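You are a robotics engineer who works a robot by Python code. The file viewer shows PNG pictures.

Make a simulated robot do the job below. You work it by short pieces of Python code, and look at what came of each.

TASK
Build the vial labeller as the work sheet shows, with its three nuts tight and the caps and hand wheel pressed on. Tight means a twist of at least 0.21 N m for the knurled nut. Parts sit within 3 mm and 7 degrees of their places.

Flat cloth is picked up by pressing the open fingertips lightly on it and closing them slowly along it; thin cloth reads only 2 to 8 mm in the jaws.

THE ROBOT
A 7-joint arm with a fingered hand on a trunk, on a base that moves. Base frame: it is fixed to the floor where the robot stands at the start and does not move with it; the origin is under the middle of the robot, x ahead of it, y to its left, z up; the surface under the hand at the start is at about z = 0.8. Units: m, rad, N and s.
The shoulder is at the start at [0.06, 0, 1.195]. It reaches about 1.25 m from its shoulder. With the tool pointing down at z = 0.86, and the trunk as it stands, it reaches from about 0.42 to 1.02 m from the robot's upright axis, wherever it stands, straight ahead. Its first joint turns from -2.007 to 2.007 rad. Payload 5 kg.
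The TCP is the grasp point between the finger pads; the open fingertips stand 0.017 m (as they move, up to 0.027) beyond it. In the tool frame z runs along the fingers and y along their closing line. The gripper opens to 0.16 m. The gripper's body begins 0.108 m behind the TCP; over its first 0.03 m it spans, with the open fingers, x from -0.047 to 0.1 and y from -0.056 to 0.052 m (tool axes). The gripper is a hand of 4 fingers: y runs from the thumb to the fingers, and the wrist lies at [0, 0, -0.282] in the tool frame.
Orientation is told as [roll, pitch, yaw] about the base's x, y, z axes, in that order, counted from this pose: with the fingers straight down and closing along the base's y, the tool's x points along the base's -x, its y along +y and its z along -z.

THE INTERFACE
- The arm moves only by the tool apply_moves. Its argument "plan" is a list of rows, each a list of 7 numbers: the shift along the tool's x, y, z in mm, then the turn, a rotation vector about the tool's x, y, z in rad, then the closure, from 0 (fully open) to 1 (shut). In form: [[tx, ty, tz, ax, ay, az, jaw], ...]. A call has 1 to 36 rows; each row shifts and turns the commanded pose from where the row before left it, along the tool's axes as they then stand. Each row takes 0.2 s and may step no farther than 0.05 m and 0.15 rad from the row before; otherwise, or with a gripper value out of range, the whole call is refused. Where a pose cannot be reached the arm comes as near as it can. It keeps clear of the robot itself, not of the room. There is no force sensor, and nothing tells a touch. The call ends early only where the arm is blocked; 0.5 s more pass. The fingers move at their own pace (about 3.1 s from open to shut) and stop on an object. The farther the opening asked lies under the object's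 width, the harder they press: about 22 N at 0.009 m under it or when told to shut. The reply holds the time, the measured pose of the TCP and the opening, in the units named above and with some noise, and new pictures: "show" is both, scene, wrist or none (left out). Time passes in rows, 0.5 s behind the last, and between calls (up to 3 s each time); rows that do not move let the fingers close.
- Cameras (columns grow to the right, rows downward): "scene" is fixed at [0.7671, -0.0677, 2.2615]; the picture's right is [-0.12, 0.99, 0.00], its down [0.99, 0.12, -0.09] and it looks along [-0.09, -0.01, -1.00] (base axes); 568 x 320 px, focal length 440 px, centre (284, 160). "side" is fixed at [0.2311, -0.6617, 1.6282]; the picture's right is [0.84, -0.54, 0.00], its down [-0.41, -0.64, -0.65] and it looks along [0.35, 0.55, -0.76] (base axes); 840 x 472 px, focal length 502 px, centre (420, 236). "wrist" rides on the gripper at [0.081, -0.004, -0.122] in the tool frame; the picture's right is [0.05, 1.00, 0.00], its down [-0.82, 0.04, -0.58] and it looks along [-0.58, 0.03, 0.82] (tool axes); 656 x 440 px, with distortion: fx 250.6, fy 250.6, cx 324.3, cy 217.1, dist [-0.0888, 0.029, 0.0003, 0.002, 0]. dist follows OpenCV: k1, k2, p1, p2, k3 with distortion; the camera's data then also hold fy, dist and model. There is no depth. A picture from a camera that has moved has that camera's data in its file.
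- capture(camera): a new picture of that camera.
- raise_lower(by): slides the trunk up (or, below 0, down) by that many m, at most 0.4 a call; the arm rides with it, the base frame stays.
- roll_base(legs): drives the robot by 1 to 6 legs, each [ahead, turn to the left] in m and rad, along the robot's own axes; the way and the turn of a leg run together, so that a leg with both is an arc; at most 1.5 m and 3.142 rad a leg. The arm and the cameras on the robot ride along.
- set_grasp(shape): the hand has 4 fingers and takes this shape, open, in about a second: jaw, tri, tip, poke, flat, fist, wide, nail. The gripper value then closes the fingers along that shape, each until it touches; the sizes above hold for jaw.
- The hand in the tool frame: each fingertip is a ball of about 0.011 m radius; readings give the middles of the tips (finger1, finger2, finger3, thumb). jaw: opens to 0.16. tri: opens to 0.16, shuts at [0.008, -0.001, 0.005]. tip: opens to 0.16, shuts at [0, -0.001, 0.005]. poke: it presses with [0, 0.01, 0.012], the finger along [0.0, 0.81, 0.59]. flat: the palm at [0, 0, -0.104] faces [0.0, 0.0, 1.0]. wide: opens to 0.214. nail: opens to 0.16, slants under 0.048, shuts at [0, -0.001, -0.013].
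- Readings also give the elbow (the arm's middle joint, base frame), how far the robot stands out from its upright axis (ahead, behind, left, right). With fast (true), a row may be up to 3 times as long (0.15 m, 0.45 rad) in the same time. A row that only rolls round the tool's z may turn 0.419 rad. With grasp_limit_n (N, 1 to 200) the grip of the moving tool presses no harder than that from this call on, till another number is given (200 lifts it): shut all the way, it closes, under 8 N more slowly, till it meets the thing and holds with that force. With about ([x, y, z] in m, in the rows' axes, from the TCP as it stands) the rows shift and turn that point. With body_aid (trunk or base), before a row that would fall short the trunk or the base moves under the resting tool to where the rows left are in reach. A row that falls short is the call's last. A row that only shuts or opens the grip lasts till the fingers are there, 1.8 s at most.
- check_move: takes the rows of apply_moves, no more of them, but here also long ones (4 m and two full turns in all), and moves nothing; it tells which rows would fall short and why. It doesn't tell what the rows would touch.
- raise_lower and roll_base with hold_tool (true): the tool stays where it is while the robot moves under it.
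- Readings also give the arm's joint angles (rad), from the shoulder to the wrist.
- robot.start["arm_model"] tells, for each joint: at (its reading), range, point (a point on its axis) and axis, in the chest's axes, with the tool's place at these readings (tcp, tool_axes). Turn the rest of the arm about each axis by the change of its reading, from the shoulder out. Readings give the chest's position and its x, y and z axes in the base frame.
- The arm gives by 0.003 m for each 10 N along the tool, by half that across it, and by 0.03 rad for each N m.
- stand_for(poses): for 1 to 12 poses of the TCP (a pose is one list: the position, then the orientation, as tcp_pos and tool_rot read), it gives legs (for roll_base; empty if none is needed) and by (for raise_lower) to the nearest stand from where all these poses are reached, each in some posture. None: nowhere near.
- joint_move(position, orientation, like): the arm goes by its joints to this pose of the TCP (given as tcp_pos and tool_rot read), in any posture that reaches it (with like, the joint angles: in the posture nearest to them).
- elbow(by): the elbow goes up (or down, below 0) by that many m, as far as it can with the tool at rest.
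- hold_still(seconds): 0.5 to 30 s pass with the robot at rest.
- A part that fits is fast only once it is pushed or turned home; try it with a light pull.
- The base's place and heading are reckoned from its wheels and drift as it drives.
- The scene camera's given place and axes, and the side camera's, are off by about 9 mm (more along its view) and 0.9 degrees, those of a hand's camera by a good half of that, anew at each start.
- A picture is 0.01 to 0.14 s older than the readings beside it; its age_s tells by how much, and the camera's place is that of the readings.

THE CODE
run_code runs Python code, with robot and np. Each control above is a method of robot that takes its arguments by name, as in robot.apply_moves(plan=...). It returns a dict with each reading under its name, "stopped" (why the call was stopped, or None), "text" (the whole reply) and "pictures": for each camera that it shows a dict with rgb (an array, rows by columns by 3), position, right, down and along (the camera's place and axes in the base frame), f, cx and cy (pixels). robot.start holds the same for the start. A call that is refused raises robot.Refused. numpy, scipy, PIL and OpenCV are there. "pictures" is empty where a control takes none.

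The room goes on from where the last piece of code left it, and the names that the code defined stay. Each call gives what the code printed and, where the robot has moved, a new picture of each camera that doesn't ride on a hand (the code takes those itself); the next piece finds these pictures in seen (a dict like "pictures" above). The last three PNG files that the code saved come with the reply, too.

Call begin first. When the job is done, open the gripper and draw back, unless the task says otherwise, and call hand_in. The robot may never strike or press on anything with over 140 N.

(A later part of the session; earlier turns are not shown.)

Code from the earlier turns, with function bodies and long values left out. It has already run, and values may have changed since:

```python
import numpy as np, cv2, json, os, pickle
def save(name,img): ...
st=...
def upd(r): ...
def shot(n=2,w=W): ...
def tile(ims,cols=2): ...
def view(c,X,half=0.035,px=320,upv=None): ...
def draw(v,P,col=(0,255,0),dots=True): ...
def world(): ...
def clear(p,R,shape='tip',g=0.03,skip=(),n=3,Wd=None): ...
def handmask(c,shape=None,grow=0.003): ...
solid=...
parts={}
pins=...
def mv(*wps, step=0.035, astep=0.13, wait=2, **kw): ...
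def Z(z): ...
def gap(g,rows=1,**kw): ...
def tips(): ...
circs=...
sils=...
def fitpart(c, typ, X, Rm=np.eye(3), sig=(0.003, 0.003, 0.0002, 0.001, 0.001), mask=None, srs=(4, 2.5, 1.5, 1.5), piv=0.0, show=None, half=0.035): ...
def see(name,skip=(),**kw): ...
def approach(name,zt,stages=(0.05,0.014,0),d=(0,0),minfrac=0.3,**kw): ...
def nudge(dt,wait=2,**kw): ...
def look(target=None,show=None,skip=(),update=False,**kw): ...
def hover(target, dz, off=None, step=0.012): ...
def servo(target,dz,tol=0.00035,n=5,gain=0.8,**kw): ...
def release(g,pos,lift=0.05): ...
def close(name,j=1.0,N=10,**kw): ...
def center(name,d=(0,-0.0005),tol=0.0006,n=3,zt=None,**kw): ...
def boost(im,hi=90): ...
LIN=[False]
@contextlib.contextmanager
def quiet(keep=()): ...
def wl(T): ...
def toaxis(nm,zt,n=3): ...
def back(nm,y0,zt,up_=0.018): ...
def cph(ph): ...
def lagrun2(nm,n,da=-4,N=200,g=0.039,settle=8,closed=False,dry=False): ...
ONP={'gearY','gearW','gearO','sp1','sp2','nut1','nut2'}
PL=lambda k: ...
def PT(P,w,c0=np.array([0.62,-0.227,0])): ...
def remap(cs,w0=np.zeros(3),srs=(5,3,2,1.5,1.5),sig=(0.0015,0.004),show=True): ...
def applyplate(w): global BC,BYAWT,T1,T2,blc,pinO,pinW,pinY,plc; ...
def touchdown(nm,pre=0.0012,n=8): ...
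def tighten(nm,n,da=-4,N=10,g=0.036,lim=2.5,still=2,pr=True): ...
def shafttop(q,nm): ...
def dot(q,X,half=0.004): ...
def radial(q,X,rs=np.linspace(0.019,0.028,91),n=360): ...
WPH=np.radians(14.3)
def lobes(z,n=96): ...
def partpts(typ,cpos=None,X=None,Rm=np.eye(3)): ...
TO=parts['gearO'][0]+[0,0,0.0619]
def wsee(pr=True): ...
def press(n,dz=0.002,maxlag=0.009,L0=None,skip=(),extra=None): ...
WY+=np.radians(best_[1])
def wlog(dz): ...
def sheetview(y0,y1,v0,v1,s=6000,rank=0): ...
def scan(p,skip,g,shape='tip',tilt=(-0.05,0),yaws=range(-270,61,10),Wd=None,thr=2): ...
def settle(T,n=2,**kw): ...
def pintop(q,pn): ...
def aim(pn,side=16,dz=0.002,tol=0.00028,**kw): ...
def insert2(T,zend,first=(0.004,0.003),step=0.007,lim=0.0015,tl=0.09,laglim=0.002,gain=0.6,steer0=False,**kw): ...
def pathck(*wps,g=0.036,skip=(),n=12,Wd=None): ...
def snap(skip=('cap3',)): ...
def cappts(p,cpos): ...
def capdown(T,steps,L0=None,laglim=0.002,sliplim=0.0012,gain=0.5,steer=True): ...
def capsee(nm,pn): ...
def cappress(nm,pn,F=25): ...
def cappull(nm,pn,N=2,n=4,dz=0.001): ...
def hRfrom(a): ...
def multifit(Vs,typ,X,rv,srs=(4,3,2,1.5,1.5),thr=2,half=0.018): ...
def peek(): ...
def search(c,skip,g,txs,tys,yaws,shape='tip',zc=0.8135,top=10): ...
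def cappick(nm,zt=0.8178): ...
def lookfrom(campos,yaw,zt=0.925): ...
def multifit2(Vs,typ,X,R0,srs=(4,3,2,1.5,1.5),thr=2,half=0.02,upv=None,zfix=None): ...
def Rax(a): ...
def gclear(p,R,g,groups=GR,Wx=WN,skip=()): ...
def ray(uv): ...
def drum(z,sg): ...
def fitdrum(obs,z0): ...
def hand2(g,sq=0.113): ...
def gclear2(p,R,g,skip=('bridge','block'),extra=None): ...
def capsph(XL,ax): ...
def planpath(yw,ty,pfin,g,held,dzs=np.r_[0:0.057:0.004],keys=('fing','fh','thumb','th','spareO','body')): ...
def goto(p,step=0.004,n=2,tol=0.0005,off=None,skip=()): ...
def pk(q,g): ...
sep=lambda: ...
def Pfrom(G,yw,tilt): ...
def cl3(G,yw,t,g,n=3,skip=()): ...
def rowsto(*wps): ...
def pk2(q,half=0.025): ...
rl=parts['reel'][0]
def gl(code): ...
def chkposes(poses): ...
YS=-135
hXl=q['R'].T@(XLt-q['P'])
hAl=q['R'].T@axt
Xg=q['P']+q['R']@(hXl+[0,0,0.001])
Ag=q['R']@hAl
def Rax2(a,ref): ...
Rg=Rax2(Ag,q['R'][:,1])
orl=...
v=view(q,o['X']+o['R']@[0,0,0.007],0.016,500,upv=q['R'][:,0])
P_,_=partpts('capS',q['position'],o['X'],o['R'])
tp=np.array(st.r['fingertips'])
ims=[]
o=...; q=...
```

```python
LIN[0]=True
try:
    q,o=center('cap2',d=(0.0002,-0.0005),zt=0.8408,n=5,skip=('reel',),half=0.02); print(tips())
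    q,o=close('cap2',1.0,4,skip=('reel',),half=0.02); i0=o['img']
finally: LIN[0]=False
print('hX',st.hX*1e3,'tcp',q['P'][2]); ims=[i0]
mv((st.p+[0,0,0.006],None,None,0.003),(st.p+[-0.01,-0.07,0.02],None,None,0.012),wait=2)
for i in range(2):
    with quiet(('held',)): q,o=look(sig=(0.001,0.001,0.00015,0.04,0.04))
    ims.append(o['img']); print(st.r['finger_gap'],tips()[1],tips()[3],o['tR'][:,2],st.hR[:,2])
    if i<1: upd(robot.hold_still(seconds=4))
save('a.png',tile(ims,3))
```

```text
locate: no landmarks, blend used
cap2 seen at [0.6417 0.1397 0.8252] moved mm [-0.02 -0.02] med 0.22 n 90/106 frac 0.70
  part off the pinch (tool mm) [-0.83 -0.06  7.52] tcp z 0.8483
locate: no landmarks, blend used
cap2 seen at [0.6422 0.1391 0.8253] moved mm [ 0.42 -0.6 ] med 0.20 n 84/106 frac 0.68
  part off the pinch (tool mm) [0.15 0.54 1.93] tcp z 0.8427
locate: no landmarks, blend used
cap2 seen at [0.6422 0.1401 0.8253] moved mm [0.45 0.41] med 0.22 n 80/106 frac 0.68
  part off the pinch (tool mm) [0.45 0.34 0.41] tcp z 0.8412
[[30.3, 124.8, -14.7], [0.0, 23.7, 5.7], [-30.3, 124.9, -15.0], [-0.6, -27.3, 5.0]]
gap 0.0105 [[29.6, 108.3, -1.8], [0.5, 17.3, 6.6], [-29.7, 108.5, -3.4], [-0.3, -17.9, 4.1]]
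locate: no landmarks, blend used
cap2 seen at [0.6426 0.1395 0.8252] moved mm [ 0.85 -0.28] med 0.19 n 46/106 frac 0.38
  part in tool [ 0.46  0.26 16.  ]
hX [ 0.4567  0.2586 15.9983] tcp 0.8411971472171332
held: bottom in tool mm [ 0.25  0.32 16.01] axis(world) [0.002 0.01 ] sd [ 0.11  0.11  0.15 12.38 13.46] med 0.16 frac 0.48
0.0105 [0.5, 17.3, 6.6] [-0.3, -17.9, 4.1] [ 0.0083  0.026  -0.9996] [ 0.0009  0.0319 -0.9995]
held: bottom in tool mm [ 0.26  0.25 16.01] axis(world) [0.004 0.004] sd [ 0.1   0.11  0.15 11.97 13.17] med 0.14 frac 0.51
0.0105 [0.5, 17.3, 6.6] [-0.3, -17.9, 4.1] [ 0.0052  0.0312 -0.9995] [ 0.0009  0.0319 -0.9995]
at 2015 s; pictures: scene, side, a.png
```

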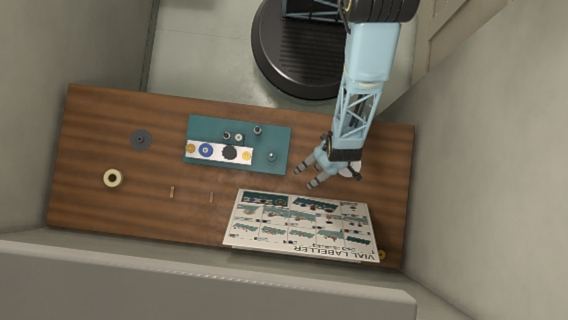

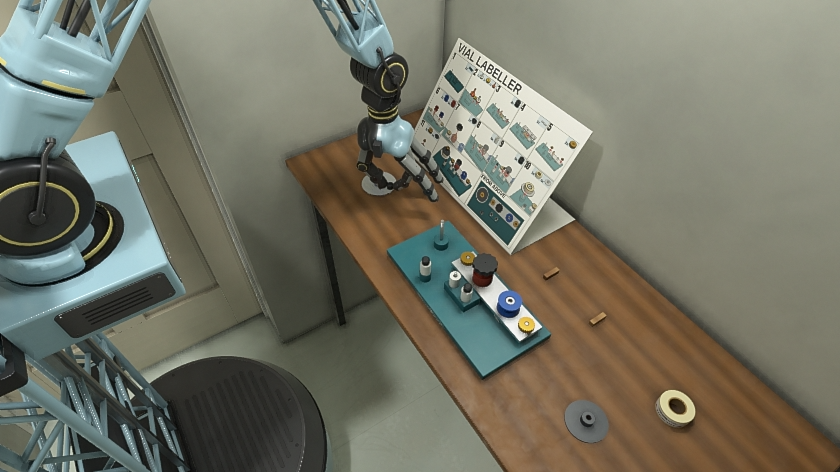

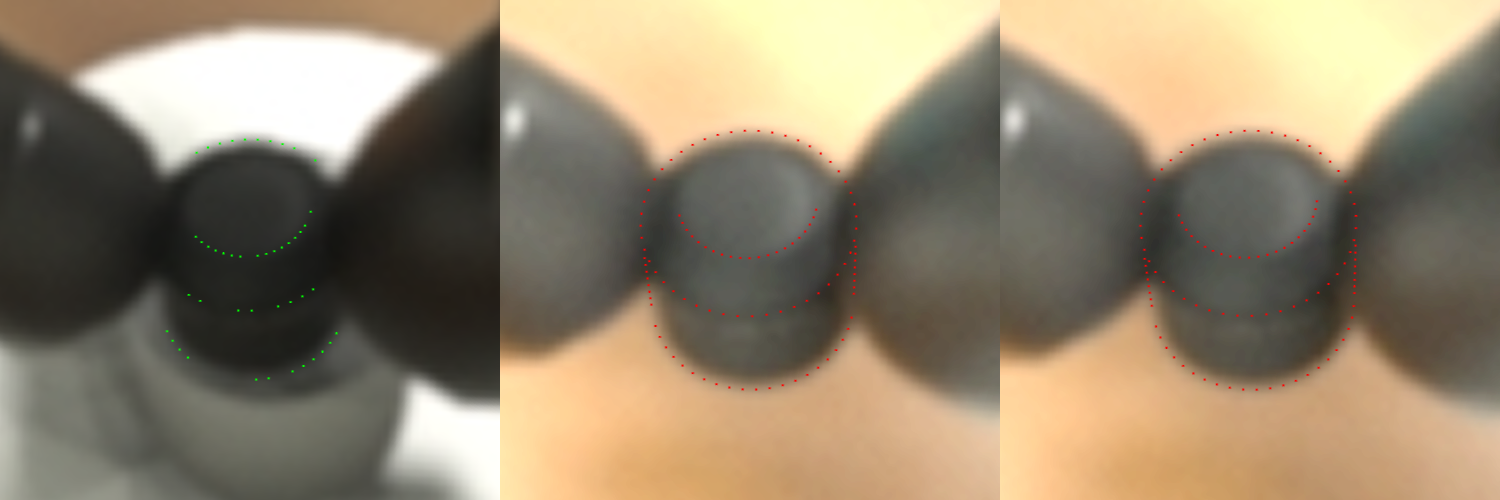

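```python
st.hX=np.array([0.0003,0.0003,0.0160]); pB=pins['pinB'][0]
wp=[(Z(0.94),),([0.61,-0.05,0.945],-55),([pB[0],pB[1],0.94],),(Z(0.92),)]
m=pathck(*wp,g=0.016); assert m>5
mv(*wp,wait=2,step=0.025); assert sep()>0.032; T=pB.copy(); hover(T,0.022)
with quiet(('held',)): q,o=look(T,sig=(0.001,0.001,0.00015,0.04,0.04))
print(sep(),o['tR'][:,2]); SG=(0.001,0.001,0.00015,0.01,0.01)
T,q,o=aim('pinB',side=10,sig=SG,tol=0.0004); print(o['R'][:,2],sep())
```

```text
leg [0.631 0.07  0.94 ] -135.0 (39.3, 'sheet', np.float64(0.0))
  leg [ 0.61  -0.05   0.945] -55 (70.9, 'sheet', np.float64(0.27))
  leg [ 0.603 -0.226  0.94 ] -55 (34.8, 'post', np.float64(0.82))
  leg [ 0.603 -0.226  0.92 ] -55 (22.3, 'wheel.1', np.float64(1.0))
held: bottom in tool mm [ 0.43 -0.04 16.01] axis(world) [ 0.022 -0.016] sd [ 0.1   0.11  0.15 13.37 12.91] med 0.21 frac 0.46
0.0348 [-0.026   0.0385 -0.9989]
pinB top off mm [ 0.37 -0.62] n 28 / 40 med 0.60
  >> bottom - target mm [-0.45  0.05  8.24]
  >> bottom - target mm [-0.54 -0.16  4.24]
  >> bottom - target mm [-0.27 -0.11  2.24]
[ 0.0052 -0.0056  1.    ] 0.0348
at 2026 s; pictures: scene, side, b.png
```

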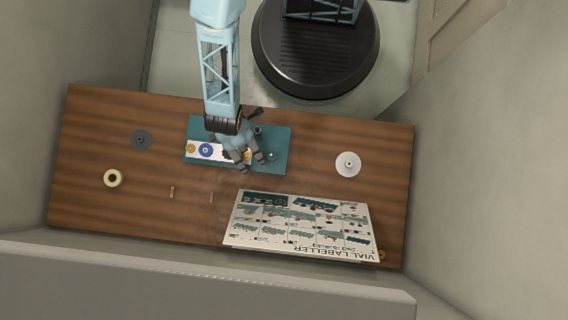

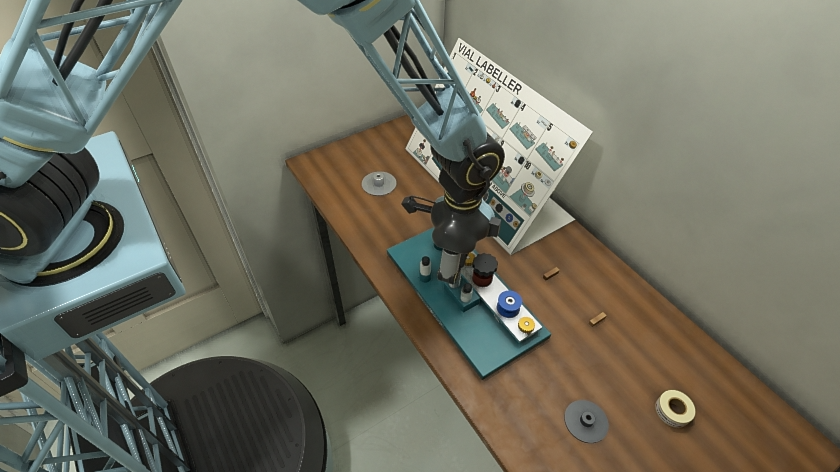

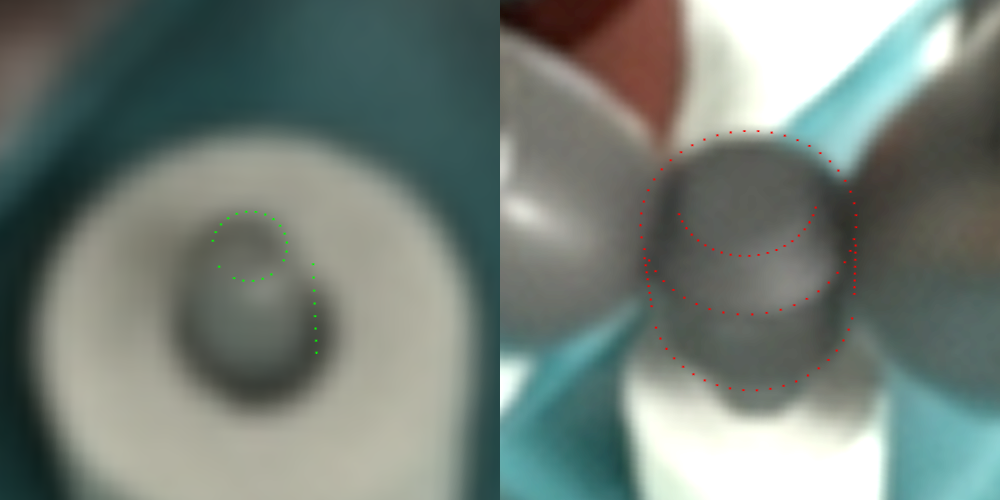

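```python
T=pB.copy()+[0,0.0001,0]
with quiet(('>>',)): q,o=servo(T,0.0015,n=4,tol=0.00035,gain=0.65,sig=SG)
q,o,L0=capdown(T,[0.002,0.002,0.002,0.002,0.002,0.0015],laglim=0.0015); print(sep())
```

```text
>> bottom - target mm [ 0.04 -0.63  2.24]
  >> bottom - target mm [-0.01 -0.6   2.33]
  >> bottom - target mm [-0.1   0.3   2.14]
  bottom-target [-0.3   0.2  -0.51] z 0.8734 tcp 0.8894 axis [ 0.035 -0.027] slip [-0.07 -0.03  0.01] lag -0.67 frac 0.46 gap 0.0102 [17.1, 5.7] [-17.7, 5.3]
  bottom-target [-0.05  0.13 -2.22] z 0.8717 tcp 0.8877 axis [ 0.053 -0.005] slip [-0.05  0.42  0.03] lag -0.37 frac 0.48 gap 0.0101 [17.3, 6.9] [-18.0, 3.9]
  bottom-target [ 0.29  0.07 -4.05] z 0.8699 tcp 0.8859 axis [ 0.044 -0.003] slip [-0.1   0.55  0.04] lag -0.19 frac 0.44 gap 0.0101 [17.3, 6.9] [-18.0, 3.9]
  bottom-target [ 0.35  0.02 -5.77] z 0.8681 tcp 0.8841 axis [ 0.038 -0.005] slip [-0.06  0.58  0.03] lag 0.09 frac 0.44 gap 0.0101 [17.3, 6.9] [-18.0, 3.9]
  bottom-target [-0.01  0.43 -8.16] z 0.8658 tcp 0.8818 axis [ 0.043 -0.006] slip [-0.2   0.25  0.03] lag -0.31 frac 0.51 gap 0.0104 [17.3, 6.9] [-18.0, 3.9]
  bottom-target [-0.25  0.4  -8.91] z 0.8650 tcp 0.8810 axis [ 0.03  -0.005] slip [-0.29  0.54  0.02] lag 0.43 frac 0.52 gap 0.0105 [17.3, 6.9] [-18.0, 3.9]
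0.0353
at 2033 s; pictures: scene, side, a.png
```

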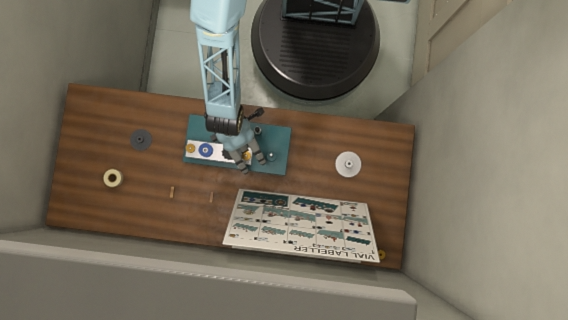

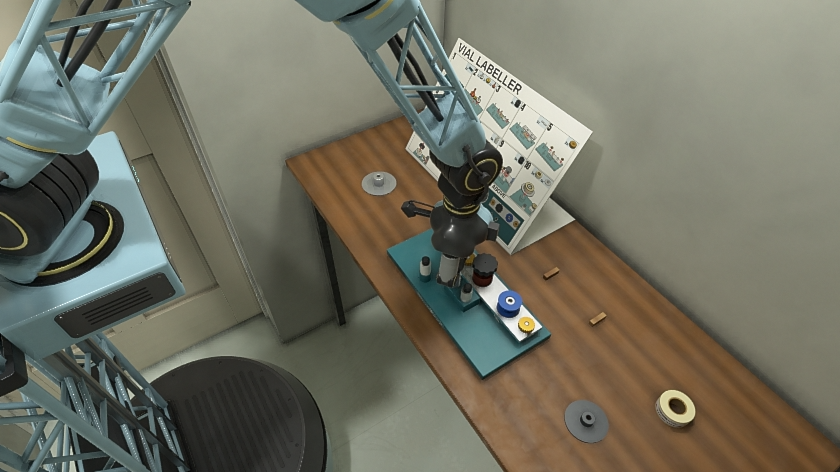

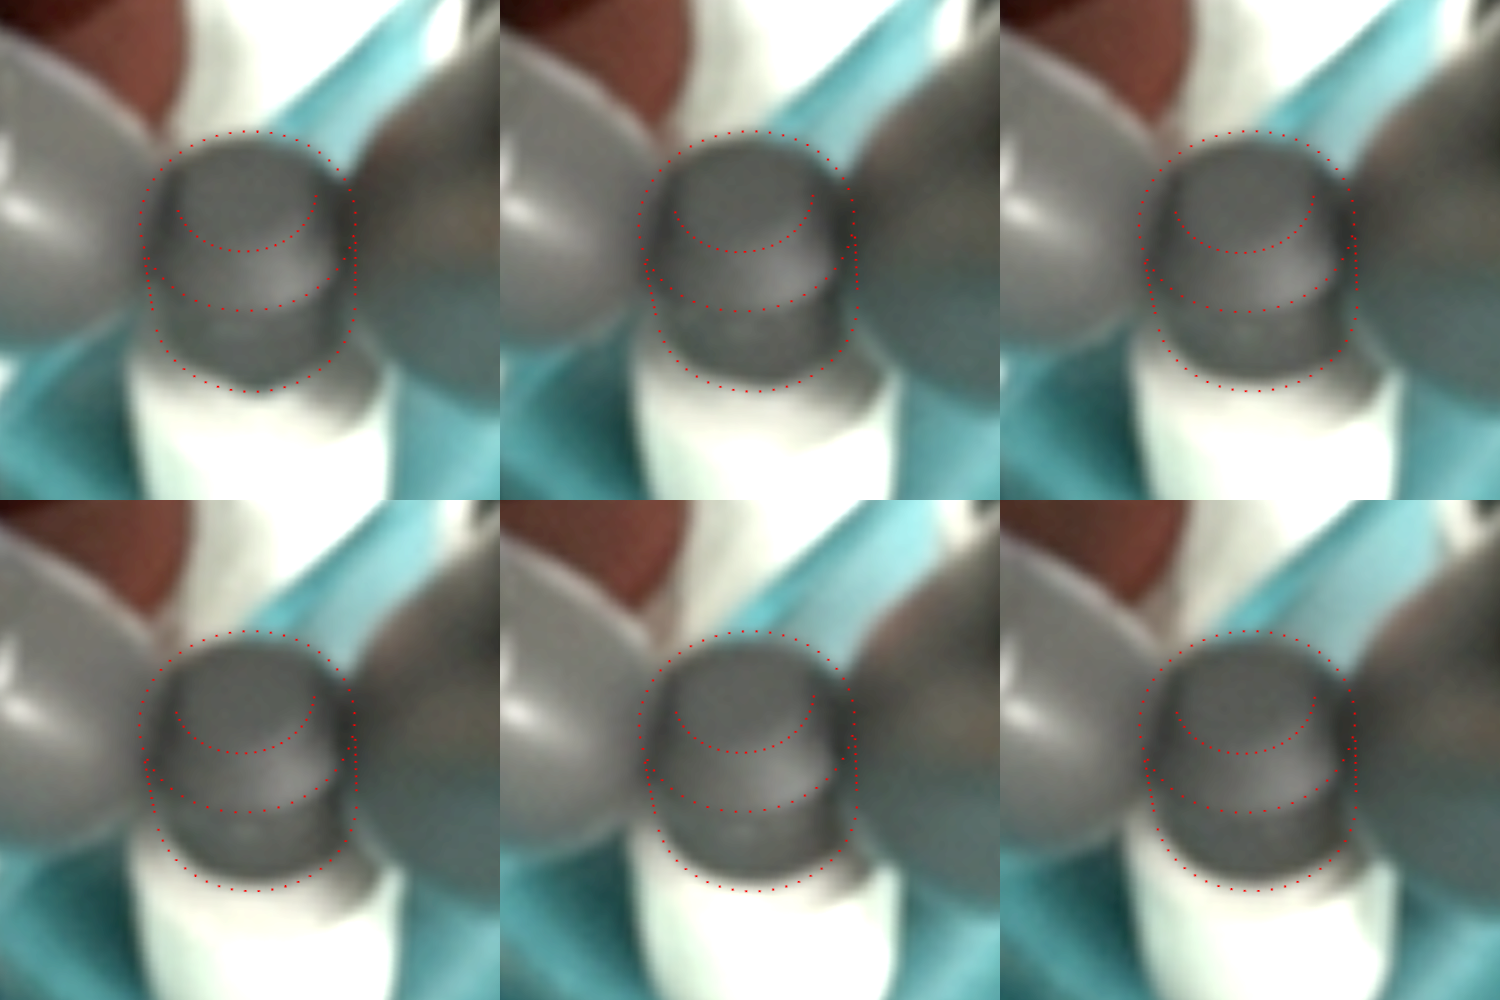

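```python
release(0.026,np.r_[pB[:2],0.8655],lift=0.034); ONP.add('cap2'); mv((st.p,None,(0,0)),wait=2)
q,o=capsee('cap2','pinB'); i0=o['img']; assert o['frac']>0.5
print(clear(np.r_[pB[:2],0.891],st.R,'tip',0.0,('pinB','cap2','rol3'),3))
ims=cappress('cap2','pinB')
q,o=capsee('cap2','pinB'); i1=o['img']; save('a.png',tile([i0]+ims+[i1],3))
ims=cappull('cap2','pinB',N=3); q,o=capsee('cap2','pinB'); save('b.png',tile(ims+[o['img']],3))
```

```text
cap2 bottom z 0.8639 xy off [-0.06  0.06] med 0.16 frac 0.57
[(12.7, 'wheel.1'), (14.1, 'cap3.0'), (16.0, 'cap3.1')]
[[30.1, 109.3, -2.4], [0.7, 6.8, 5.9], [-31.0, 109.0, -3.0], [0.6, -9.0, 3.4]]
  off [ 1.9  -1.16  2.56]
  off [ 0.4  -0.43  0.01]
tcp z 0.8959 lag -0.16 (~-1 N) lat [ 2.5 -1.6] tips z [5.9 3.4] y [ 6.8 -9. ] 
tcp z 0.8948 lag 0.77 (~3 N) lat [ 2.7 -1.5] tips z [6.9 4.1] y [  9.3 -10.2] 
tcp z 0.8936 lag 1.59 (~5 N) lat [ 2.8 -1.6] tips z [5.8 4.1] y [  7.8 -10.2] 
tcp z 0.8932 lag 3.24 (~11 N) lat [ 2.8 -1.5] tips z [5.8 3. ] y [ 7.8 -9. ] 
tcp z 0.8931 lag 5.08 (~17 N) lat [ 2.8 -1.5] tips z [5.8 3. ] y [ 7.8 -9. ] 
tcp z 0.8929 lag 6.86 (~23 N) lat [ 2.8 -1.5] tips z [5.8 3. ] y [ 7.8 -9. ] 
tcp z 0.8926 lag 8.60 (~29 N) lat [ 2.8 -1.6] tips z [5.8 3. ] y [ 7.8 -9. ] 
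cap2 bottom z 0.8656 xy off [0.03 0.06] med 0.13 frac 0.55
  off [ 0.63  0.48 -0.25]
gap 0.0106 [[29.8, 110.7, -5.3], [0.7, 16.2, 6.5], [-30.3, 114.7, -6.2], [-0.4, -18.9, 4.1]]
  tcp 0.8841 lag 0.00 cap bottom 0.8656 frac 0.47 gap 0.0106
  tcp 0.8844 lag -0.67 cap bottom 0.8656 frac 0.45 gap 0.0107
  tcp 0.8846 lag -1.42 cap bottom 0.8656 frac 0.44 gap 0.0106
cap2 bottom z 0.8658 xy off [-0.03  0.02] med 0.19 frac 0.56
at 2061 s; pictures: scene, side, a.png, b.png
```

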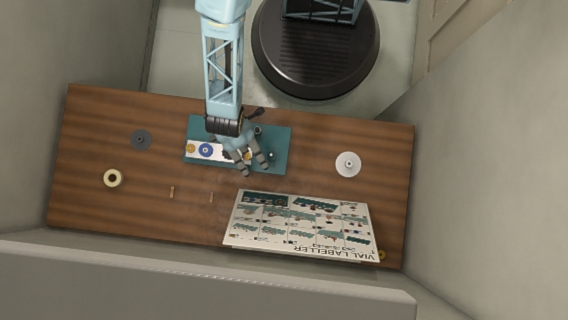

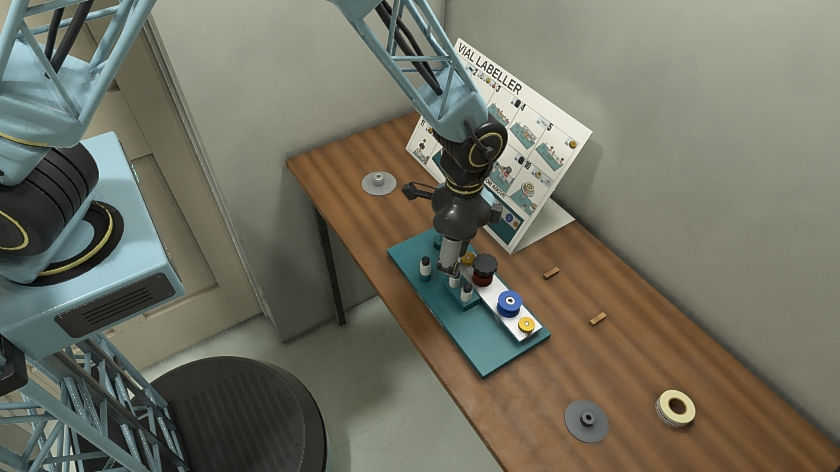

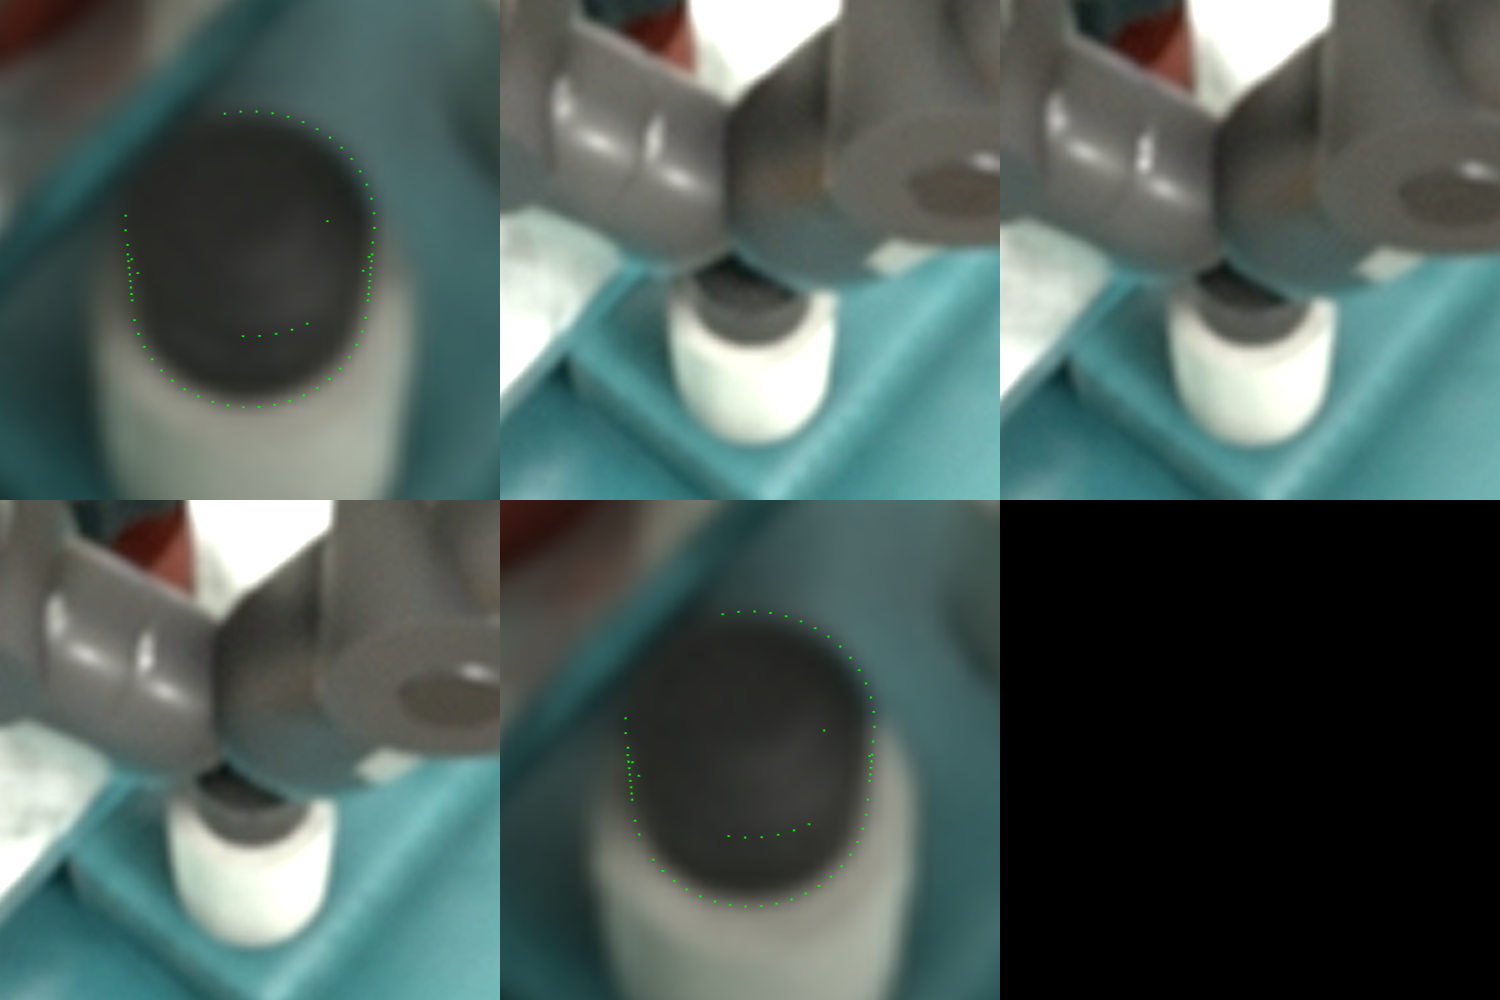

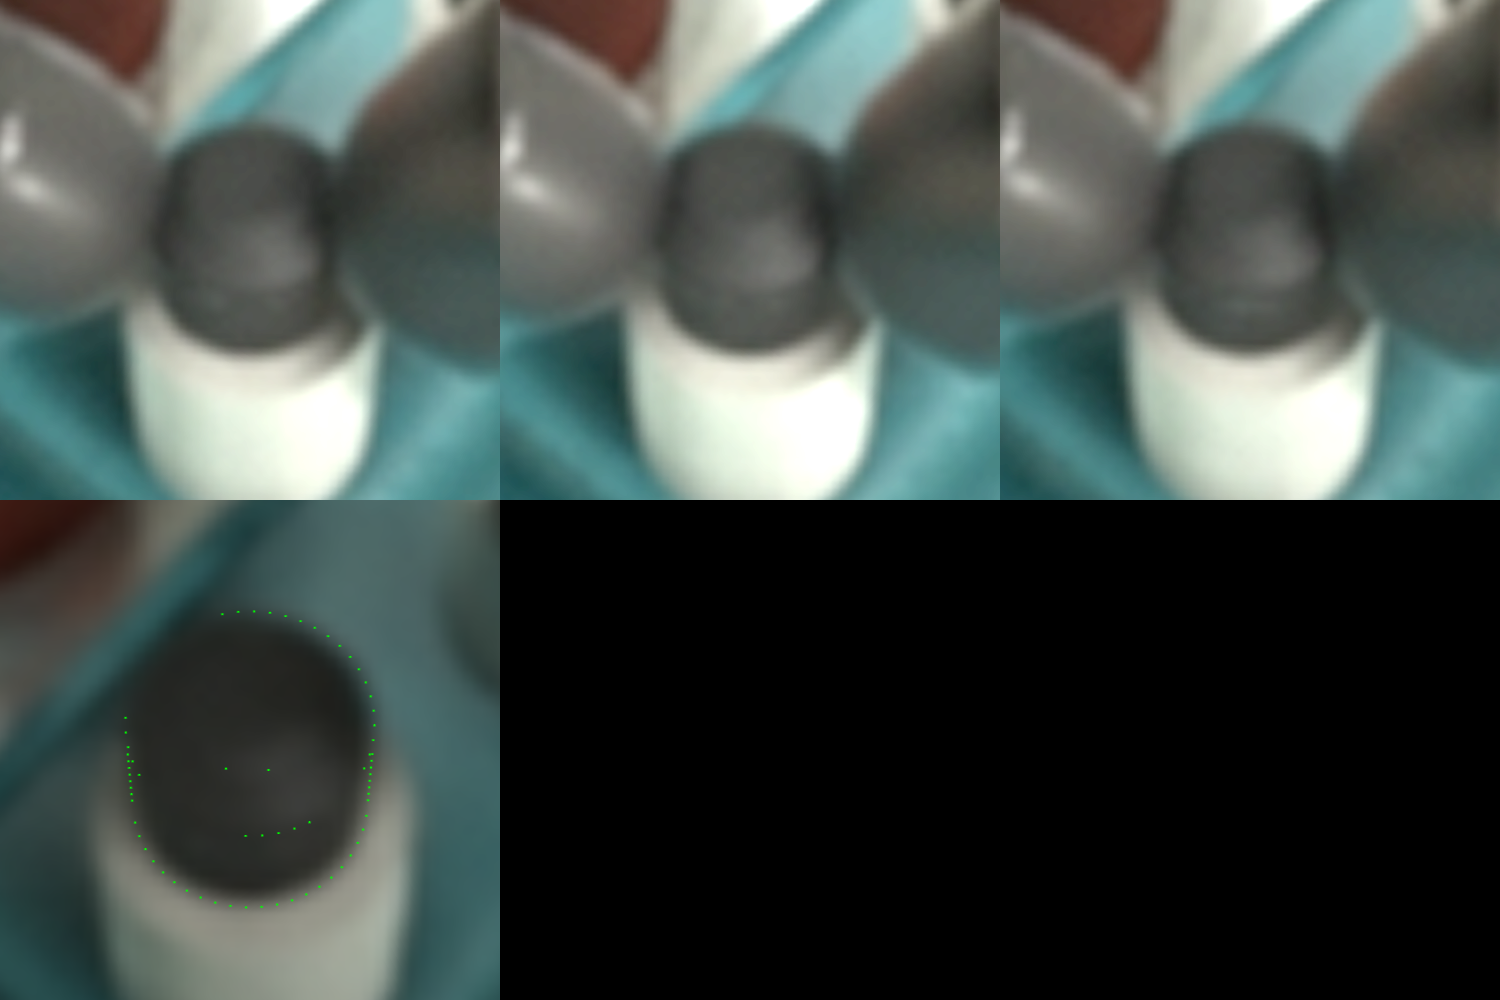

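```python
parts['cap2']=(np.r_[pB[:2],0.8657],'cap')
mv((Z(0.93),),([pins['pinC'][0][0],pins['pinC'][0][1],0.93],-138),(Z(0.915),),wait=3)
q,o=capsee('cap3','pinC'); i0=o['img']; nudge([30,0,-8],wait=3); q,o=capsee('cap3','pinC'); i1=o['img']
q,o=see('wheel',sig=(0.002,0.002,0.002,0.03,0.03)); print(o['z'],o['X'][2]+0.0215); save('a.png',tile([i0,i1,o['img']],3))
Wd=world()
print('reel pick'); scan([0.640,0.1385,0.826],('reel',),0.038,thr=4)
P_=pins['post'][0]; print('reel place'); scan(np.r_[P_[:2],0.8617],('post',),0.032,thr=4)
print('roll place tip'); scan(np.r_[P_[:2],0.862],('post',),0.066,thr=4); print('roll place jaw'); scan(np.r_[P_[:2],0.862],('post',),0.066,shape='jaw',thr=4)
```

```text
cap3 bottom z 0.8663 xy off [ 0.19 -0.24] med 0.13 frac 0.84
cap3 bottom z 0.8663 xy off [ 0.05 -0.13] med 0.13 frac 0.80
locate: n 346 med px 0.35 true-cmd mm [ 2.83 -1.33  3.55] rot [ 3.3 -1.7 -2.2] vs blend [ 1.31 -0.22  1.31] sd [0.15 0.15 0.17]
wheel seen at [ 0.6563 -0.2458  0.8749] moved mm [ 0.94 -0.18] med 0.51 n 42/121 frac 0.20
[ 0.0009 -0.0002  0.0047 -0.0537  0.0033] 0.8964467319439616
reel pick
   [(-270, 8.4, 'table'), (-260, 8.4, 'table'), (-250, 8.4, 'table'), (-240, 8.4, 'table'), (-230, 8.4, 'table'), (-220, 8.4, 'table'), (-210, 8.4, 'table'), (-200, 8.4, 'table'), (-190, 8.4, 'table'), (-180, 8.4, 'table'), (-170, 8.4, 'table'), (-160, 8.4, 'table'), (-150, 8.4, 'table'), (-140, 8.4, 'table'), (-130, 8.4, 'table'), (-120, 5.1, 'sheet'), (-60, 5.1, 'sheet'), (-50, 8.4, 'table'), (-40, 8.4, 'table'), (-30, 8.4, 'table'), (-20, 8.4, 'table'), (-10, 8.4, 'table'), (0, 8.4, 'table'), (10, 8.4, 'table'), (20, 8.4, 'table'), (30, 8.4, 'table'), (40, 8.4, 'table'), (50, 8.4, 'table'), (60, 8.4, 'table')]
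reel place
   [(-270, 4.9, 'cap1.0'), (-140, 5.1, 'nut2.0'), (-130, 12.5, 'ped1'), (-120, 12.5, 'ped1'), (-110, 12.5, 'ped1'), (-100, 12.1, 'sheet'), (-90, 12.5, 'ped1'), (-80, 12.1, 'sheet'), (-70, 12.5, 'ped1'), (-60, 12.5, 'ped1'), (-50, 12.5, 'ped1'), (-40, 12.5, 'ped1'), (-30, 12.5, 'ped1'), (-20, 12.5, 'ped1'), (-10, 12.5, 'ped1'), (0, 12.5, 'ped1'), (10, 12.5, 'ped1'), (20, 12.5, 'ped1'), (30, 12.5, 'ped1'), (40, 12.5, 'ped1'), (50, 12.5, 'ped1'), (60, 12.5, 'ped1')]
roll place tip
   [(-270, 4.9, 'cap1.0'), (-140, 5.3, 'nut2.0'), (-130, 16.6, 'bridge'), (-120, 16.5, 'sheet'), (-110, 12.7, 'sheet'), (-100, 12.3, 'sheet'), (-90, 15.1, 'sheet'), (-80, 12.3, 'sheet'), (-70, 12.7, 'sheet'), (-60, 14.7, 'cap1.0'), (-50, 14.5, 'cap1.0'), (-40, 18.4, 'cap1.0'), (-30, 17.1, 'bridge'), (-20, 14.3, 'bridge'), (-10, 11.5, 'nut2.0'), (0, 8.1, 'nut2.0'), (10, 7.6, 'nut2.0'), (20, 10.3, 'nut2.0'), (30, 15.5, 'nut2.0'), (40, 21.0, 'bridge'), (50, 24.2, 'ped1'), (60, 24.2, 'ped1')]
roll place jaw
   [(-270, 9.0, 'cap1.0'), (-260, 6.7, 'cap1.0'), (-250, 10.8, 'cap1.0'), (-240, 13.6, 'bridge'), (-230, 11.5, 'bridge'), (-220, 5.8, 'nut2.0'), (-190, 7.9, 'nut2.0'), (-180, 10.2, 'nut2.0'), (-170, 9.8, 'nut2.0'), (-160, 9.4, 'nut2.0'), (-150, 4.3, 'nut2.0'), (-130, 4.7, 'nut2.0'), (-120, 9.9, 'nut2.0'), (-110, 16.7, 'bridge'), (-100, 18.3, 'ped1'), (-90, 18.3, 'ped1'), (-80, 18.3, 'ped1'), (-70, 18.3, 'ped1'), (-60, 14.7, 'cap1.0'), (-50, 14.5, 'cap1.0'), (-40, 18.3, 'ped1'), (-30, 17.1, 'bridge'), (-20, 14.3, 'bridge'), (-10, 11.5, 'nut2.0'), (0, 8.1, 'nut2.0'), (10, 7.6, 'nut2.0'), (20, 10.3, 'nut2.0'), (30, 15.5, 'nut2.0'), (40, 18.3, 'ped1'), (50, 18.3, 'ped1'), (60, 18.3, 'ped1')]
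at 2065 s; pictures: scene, side, a.png
```

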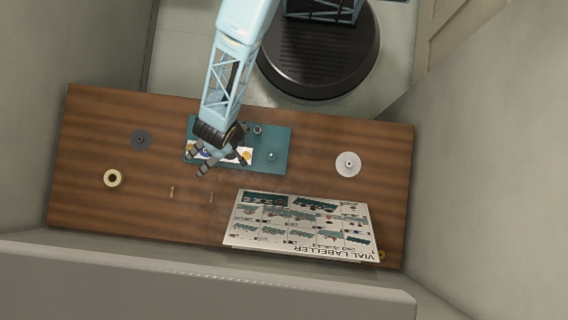

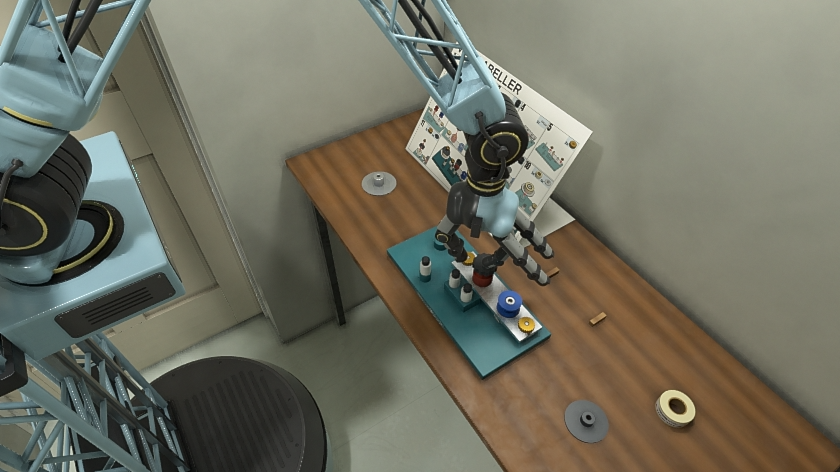

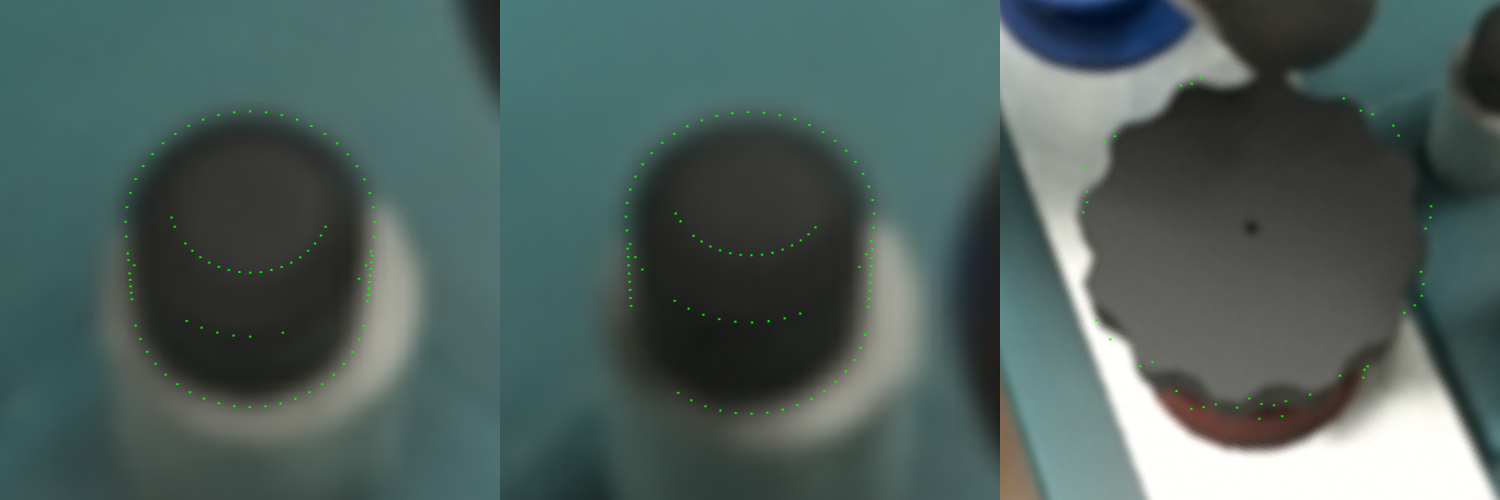

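```python
print(WPH,WY,TO)
def wfit(q):
    global WPH
    best_=None
    for ph in np.radians(np.arange(0,30,2.5)):
        WPH=ph; o=fitpart(q,'wheel',parts['wheel'][0],sig=(0.0007,0.0007,0.002,0.01,0.01))
        if best_ is None or o['frac']>best_[0]: best_=(o['frac'],ph,o)
    WPH=best_[1]; o=best_[2]; print('phase %.1f frac %.2f'%(np.degrees(WPH),o['frac']),'top %.4f'%(o['X'][2]+0.0215),np.round(o['z']*1e3,2)); return o
o=wfit(q); save('a.png',o['img'])
```

```text
0.24958208303518914 -0.26303058083955017 [ 0.6554 -0.2456  0.8799]
phase 0.0 frac 0.73 top 0.8916 [ 0.26 -0.19 -0.14  2.64  3.35]
at 2065 s; pictures: a.png
```

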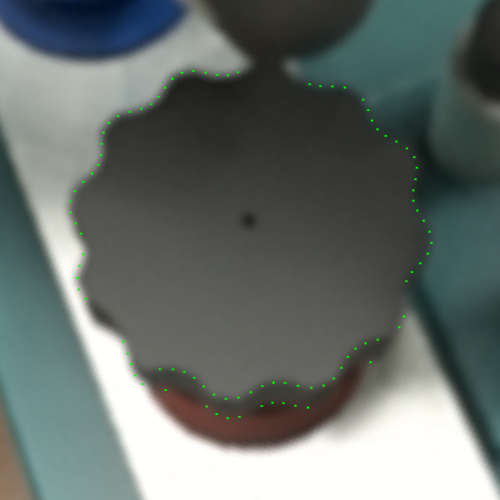

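```python
WY=0.0
ims=cappull('cap3','pinC',N=3); q,o=capsee('cap3','pinC'); save('c.png',tile(ims+[o['img']],3))
wp=[(Z(0.96),),([0.60,-0.08,0.96],-40,(-0.05,0)),([0.64,0.1385,0.92],),(Z(0.876),)]
m=pathck(*wp,g=0.038); assert m>5
gap(0.038,1,grasp_limit_n=7); mv(*wp[:3],wait=2); print(st.r['elbow'])
q,o=approach('reel',0.8250,half=0.05); q,o=center('reel',zt=0.8250,half=0.05)
```

```text
off [-0.02 -0.34 -0.8 ]
gap 0.0111 [[30.6, 112.6, -4.9], [0.4, 15.7, 6.6], [-30.1, 114.1, -6.0], [0.2, -18.8, 3.9]]
  tcp 0.8833 lag 0.00 cap bottom 0.8659 frac 0.49 gap 0.0111
  tcp 0.8839 lag -0.49 cap bottom 0.8661 frac 0.53 gap 0.0107
  tcp 0.8842 lag -1.16 cap bottom 0.8661 frac 0.50 gap 0.0106
cap3 bottom z 0.8664 xy off [ 0.14 -0.14] med 0.11 frac 0.85
  leg [ 0.601 -0.262  0.96 ] -138.0 (21.9, 'wheel.1', np.float64(0.0))
  leg [ 0.6  -0.08  0.96] -40 (51.8, 'wheel.1', np.float64(0.18))
  leg [0.64  0.138 0.92 ] -40 (69.2, 'sheet', np.float64(1.0))
  leg [0.64  0.138 0.876] -40 (37.2, 'reel.1', np.float64(1.0))
[0.3913, -0.0169, 1.5703]
locate: no landmarks, blend used
reel seen at [0.6398 0.1385 0.7998] moved mm [-0.26  0.11] med 0.34 n 101/120 frac 0.62
  part in tool frame mm [ 2.17 -3.33 77.43]
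locate: no landmarks, blend used
reel seen at [0.6397 0.1392 0.7998] moved mm [-0.33  0.79] med 0.44 n 97/120 frac 0.50
  part in tool frame mm [ 0.46 -1.43 38.88]
locate: no landmarks, blend used
reel seen at [0.6398 0.1391 0.7998] moved mm [-0.29  0.7 ] med 0.41 n 99/120 frac 0.54
  part in tool frame mm [-0.12 -1.68 25.1 ]
locate: no landmarks, blend used
reel seen at [0.6398 0.1391 0.7998] moved mm [ 0.   -0.04] med 0.44 n 99/120 frac 0.52
  part off the pinch (tool mm) [-0.17 -0.24 -0.05] tcp z 0.825
at 2084 s; pictures: scene, side, c.png, a.png, b.png
```

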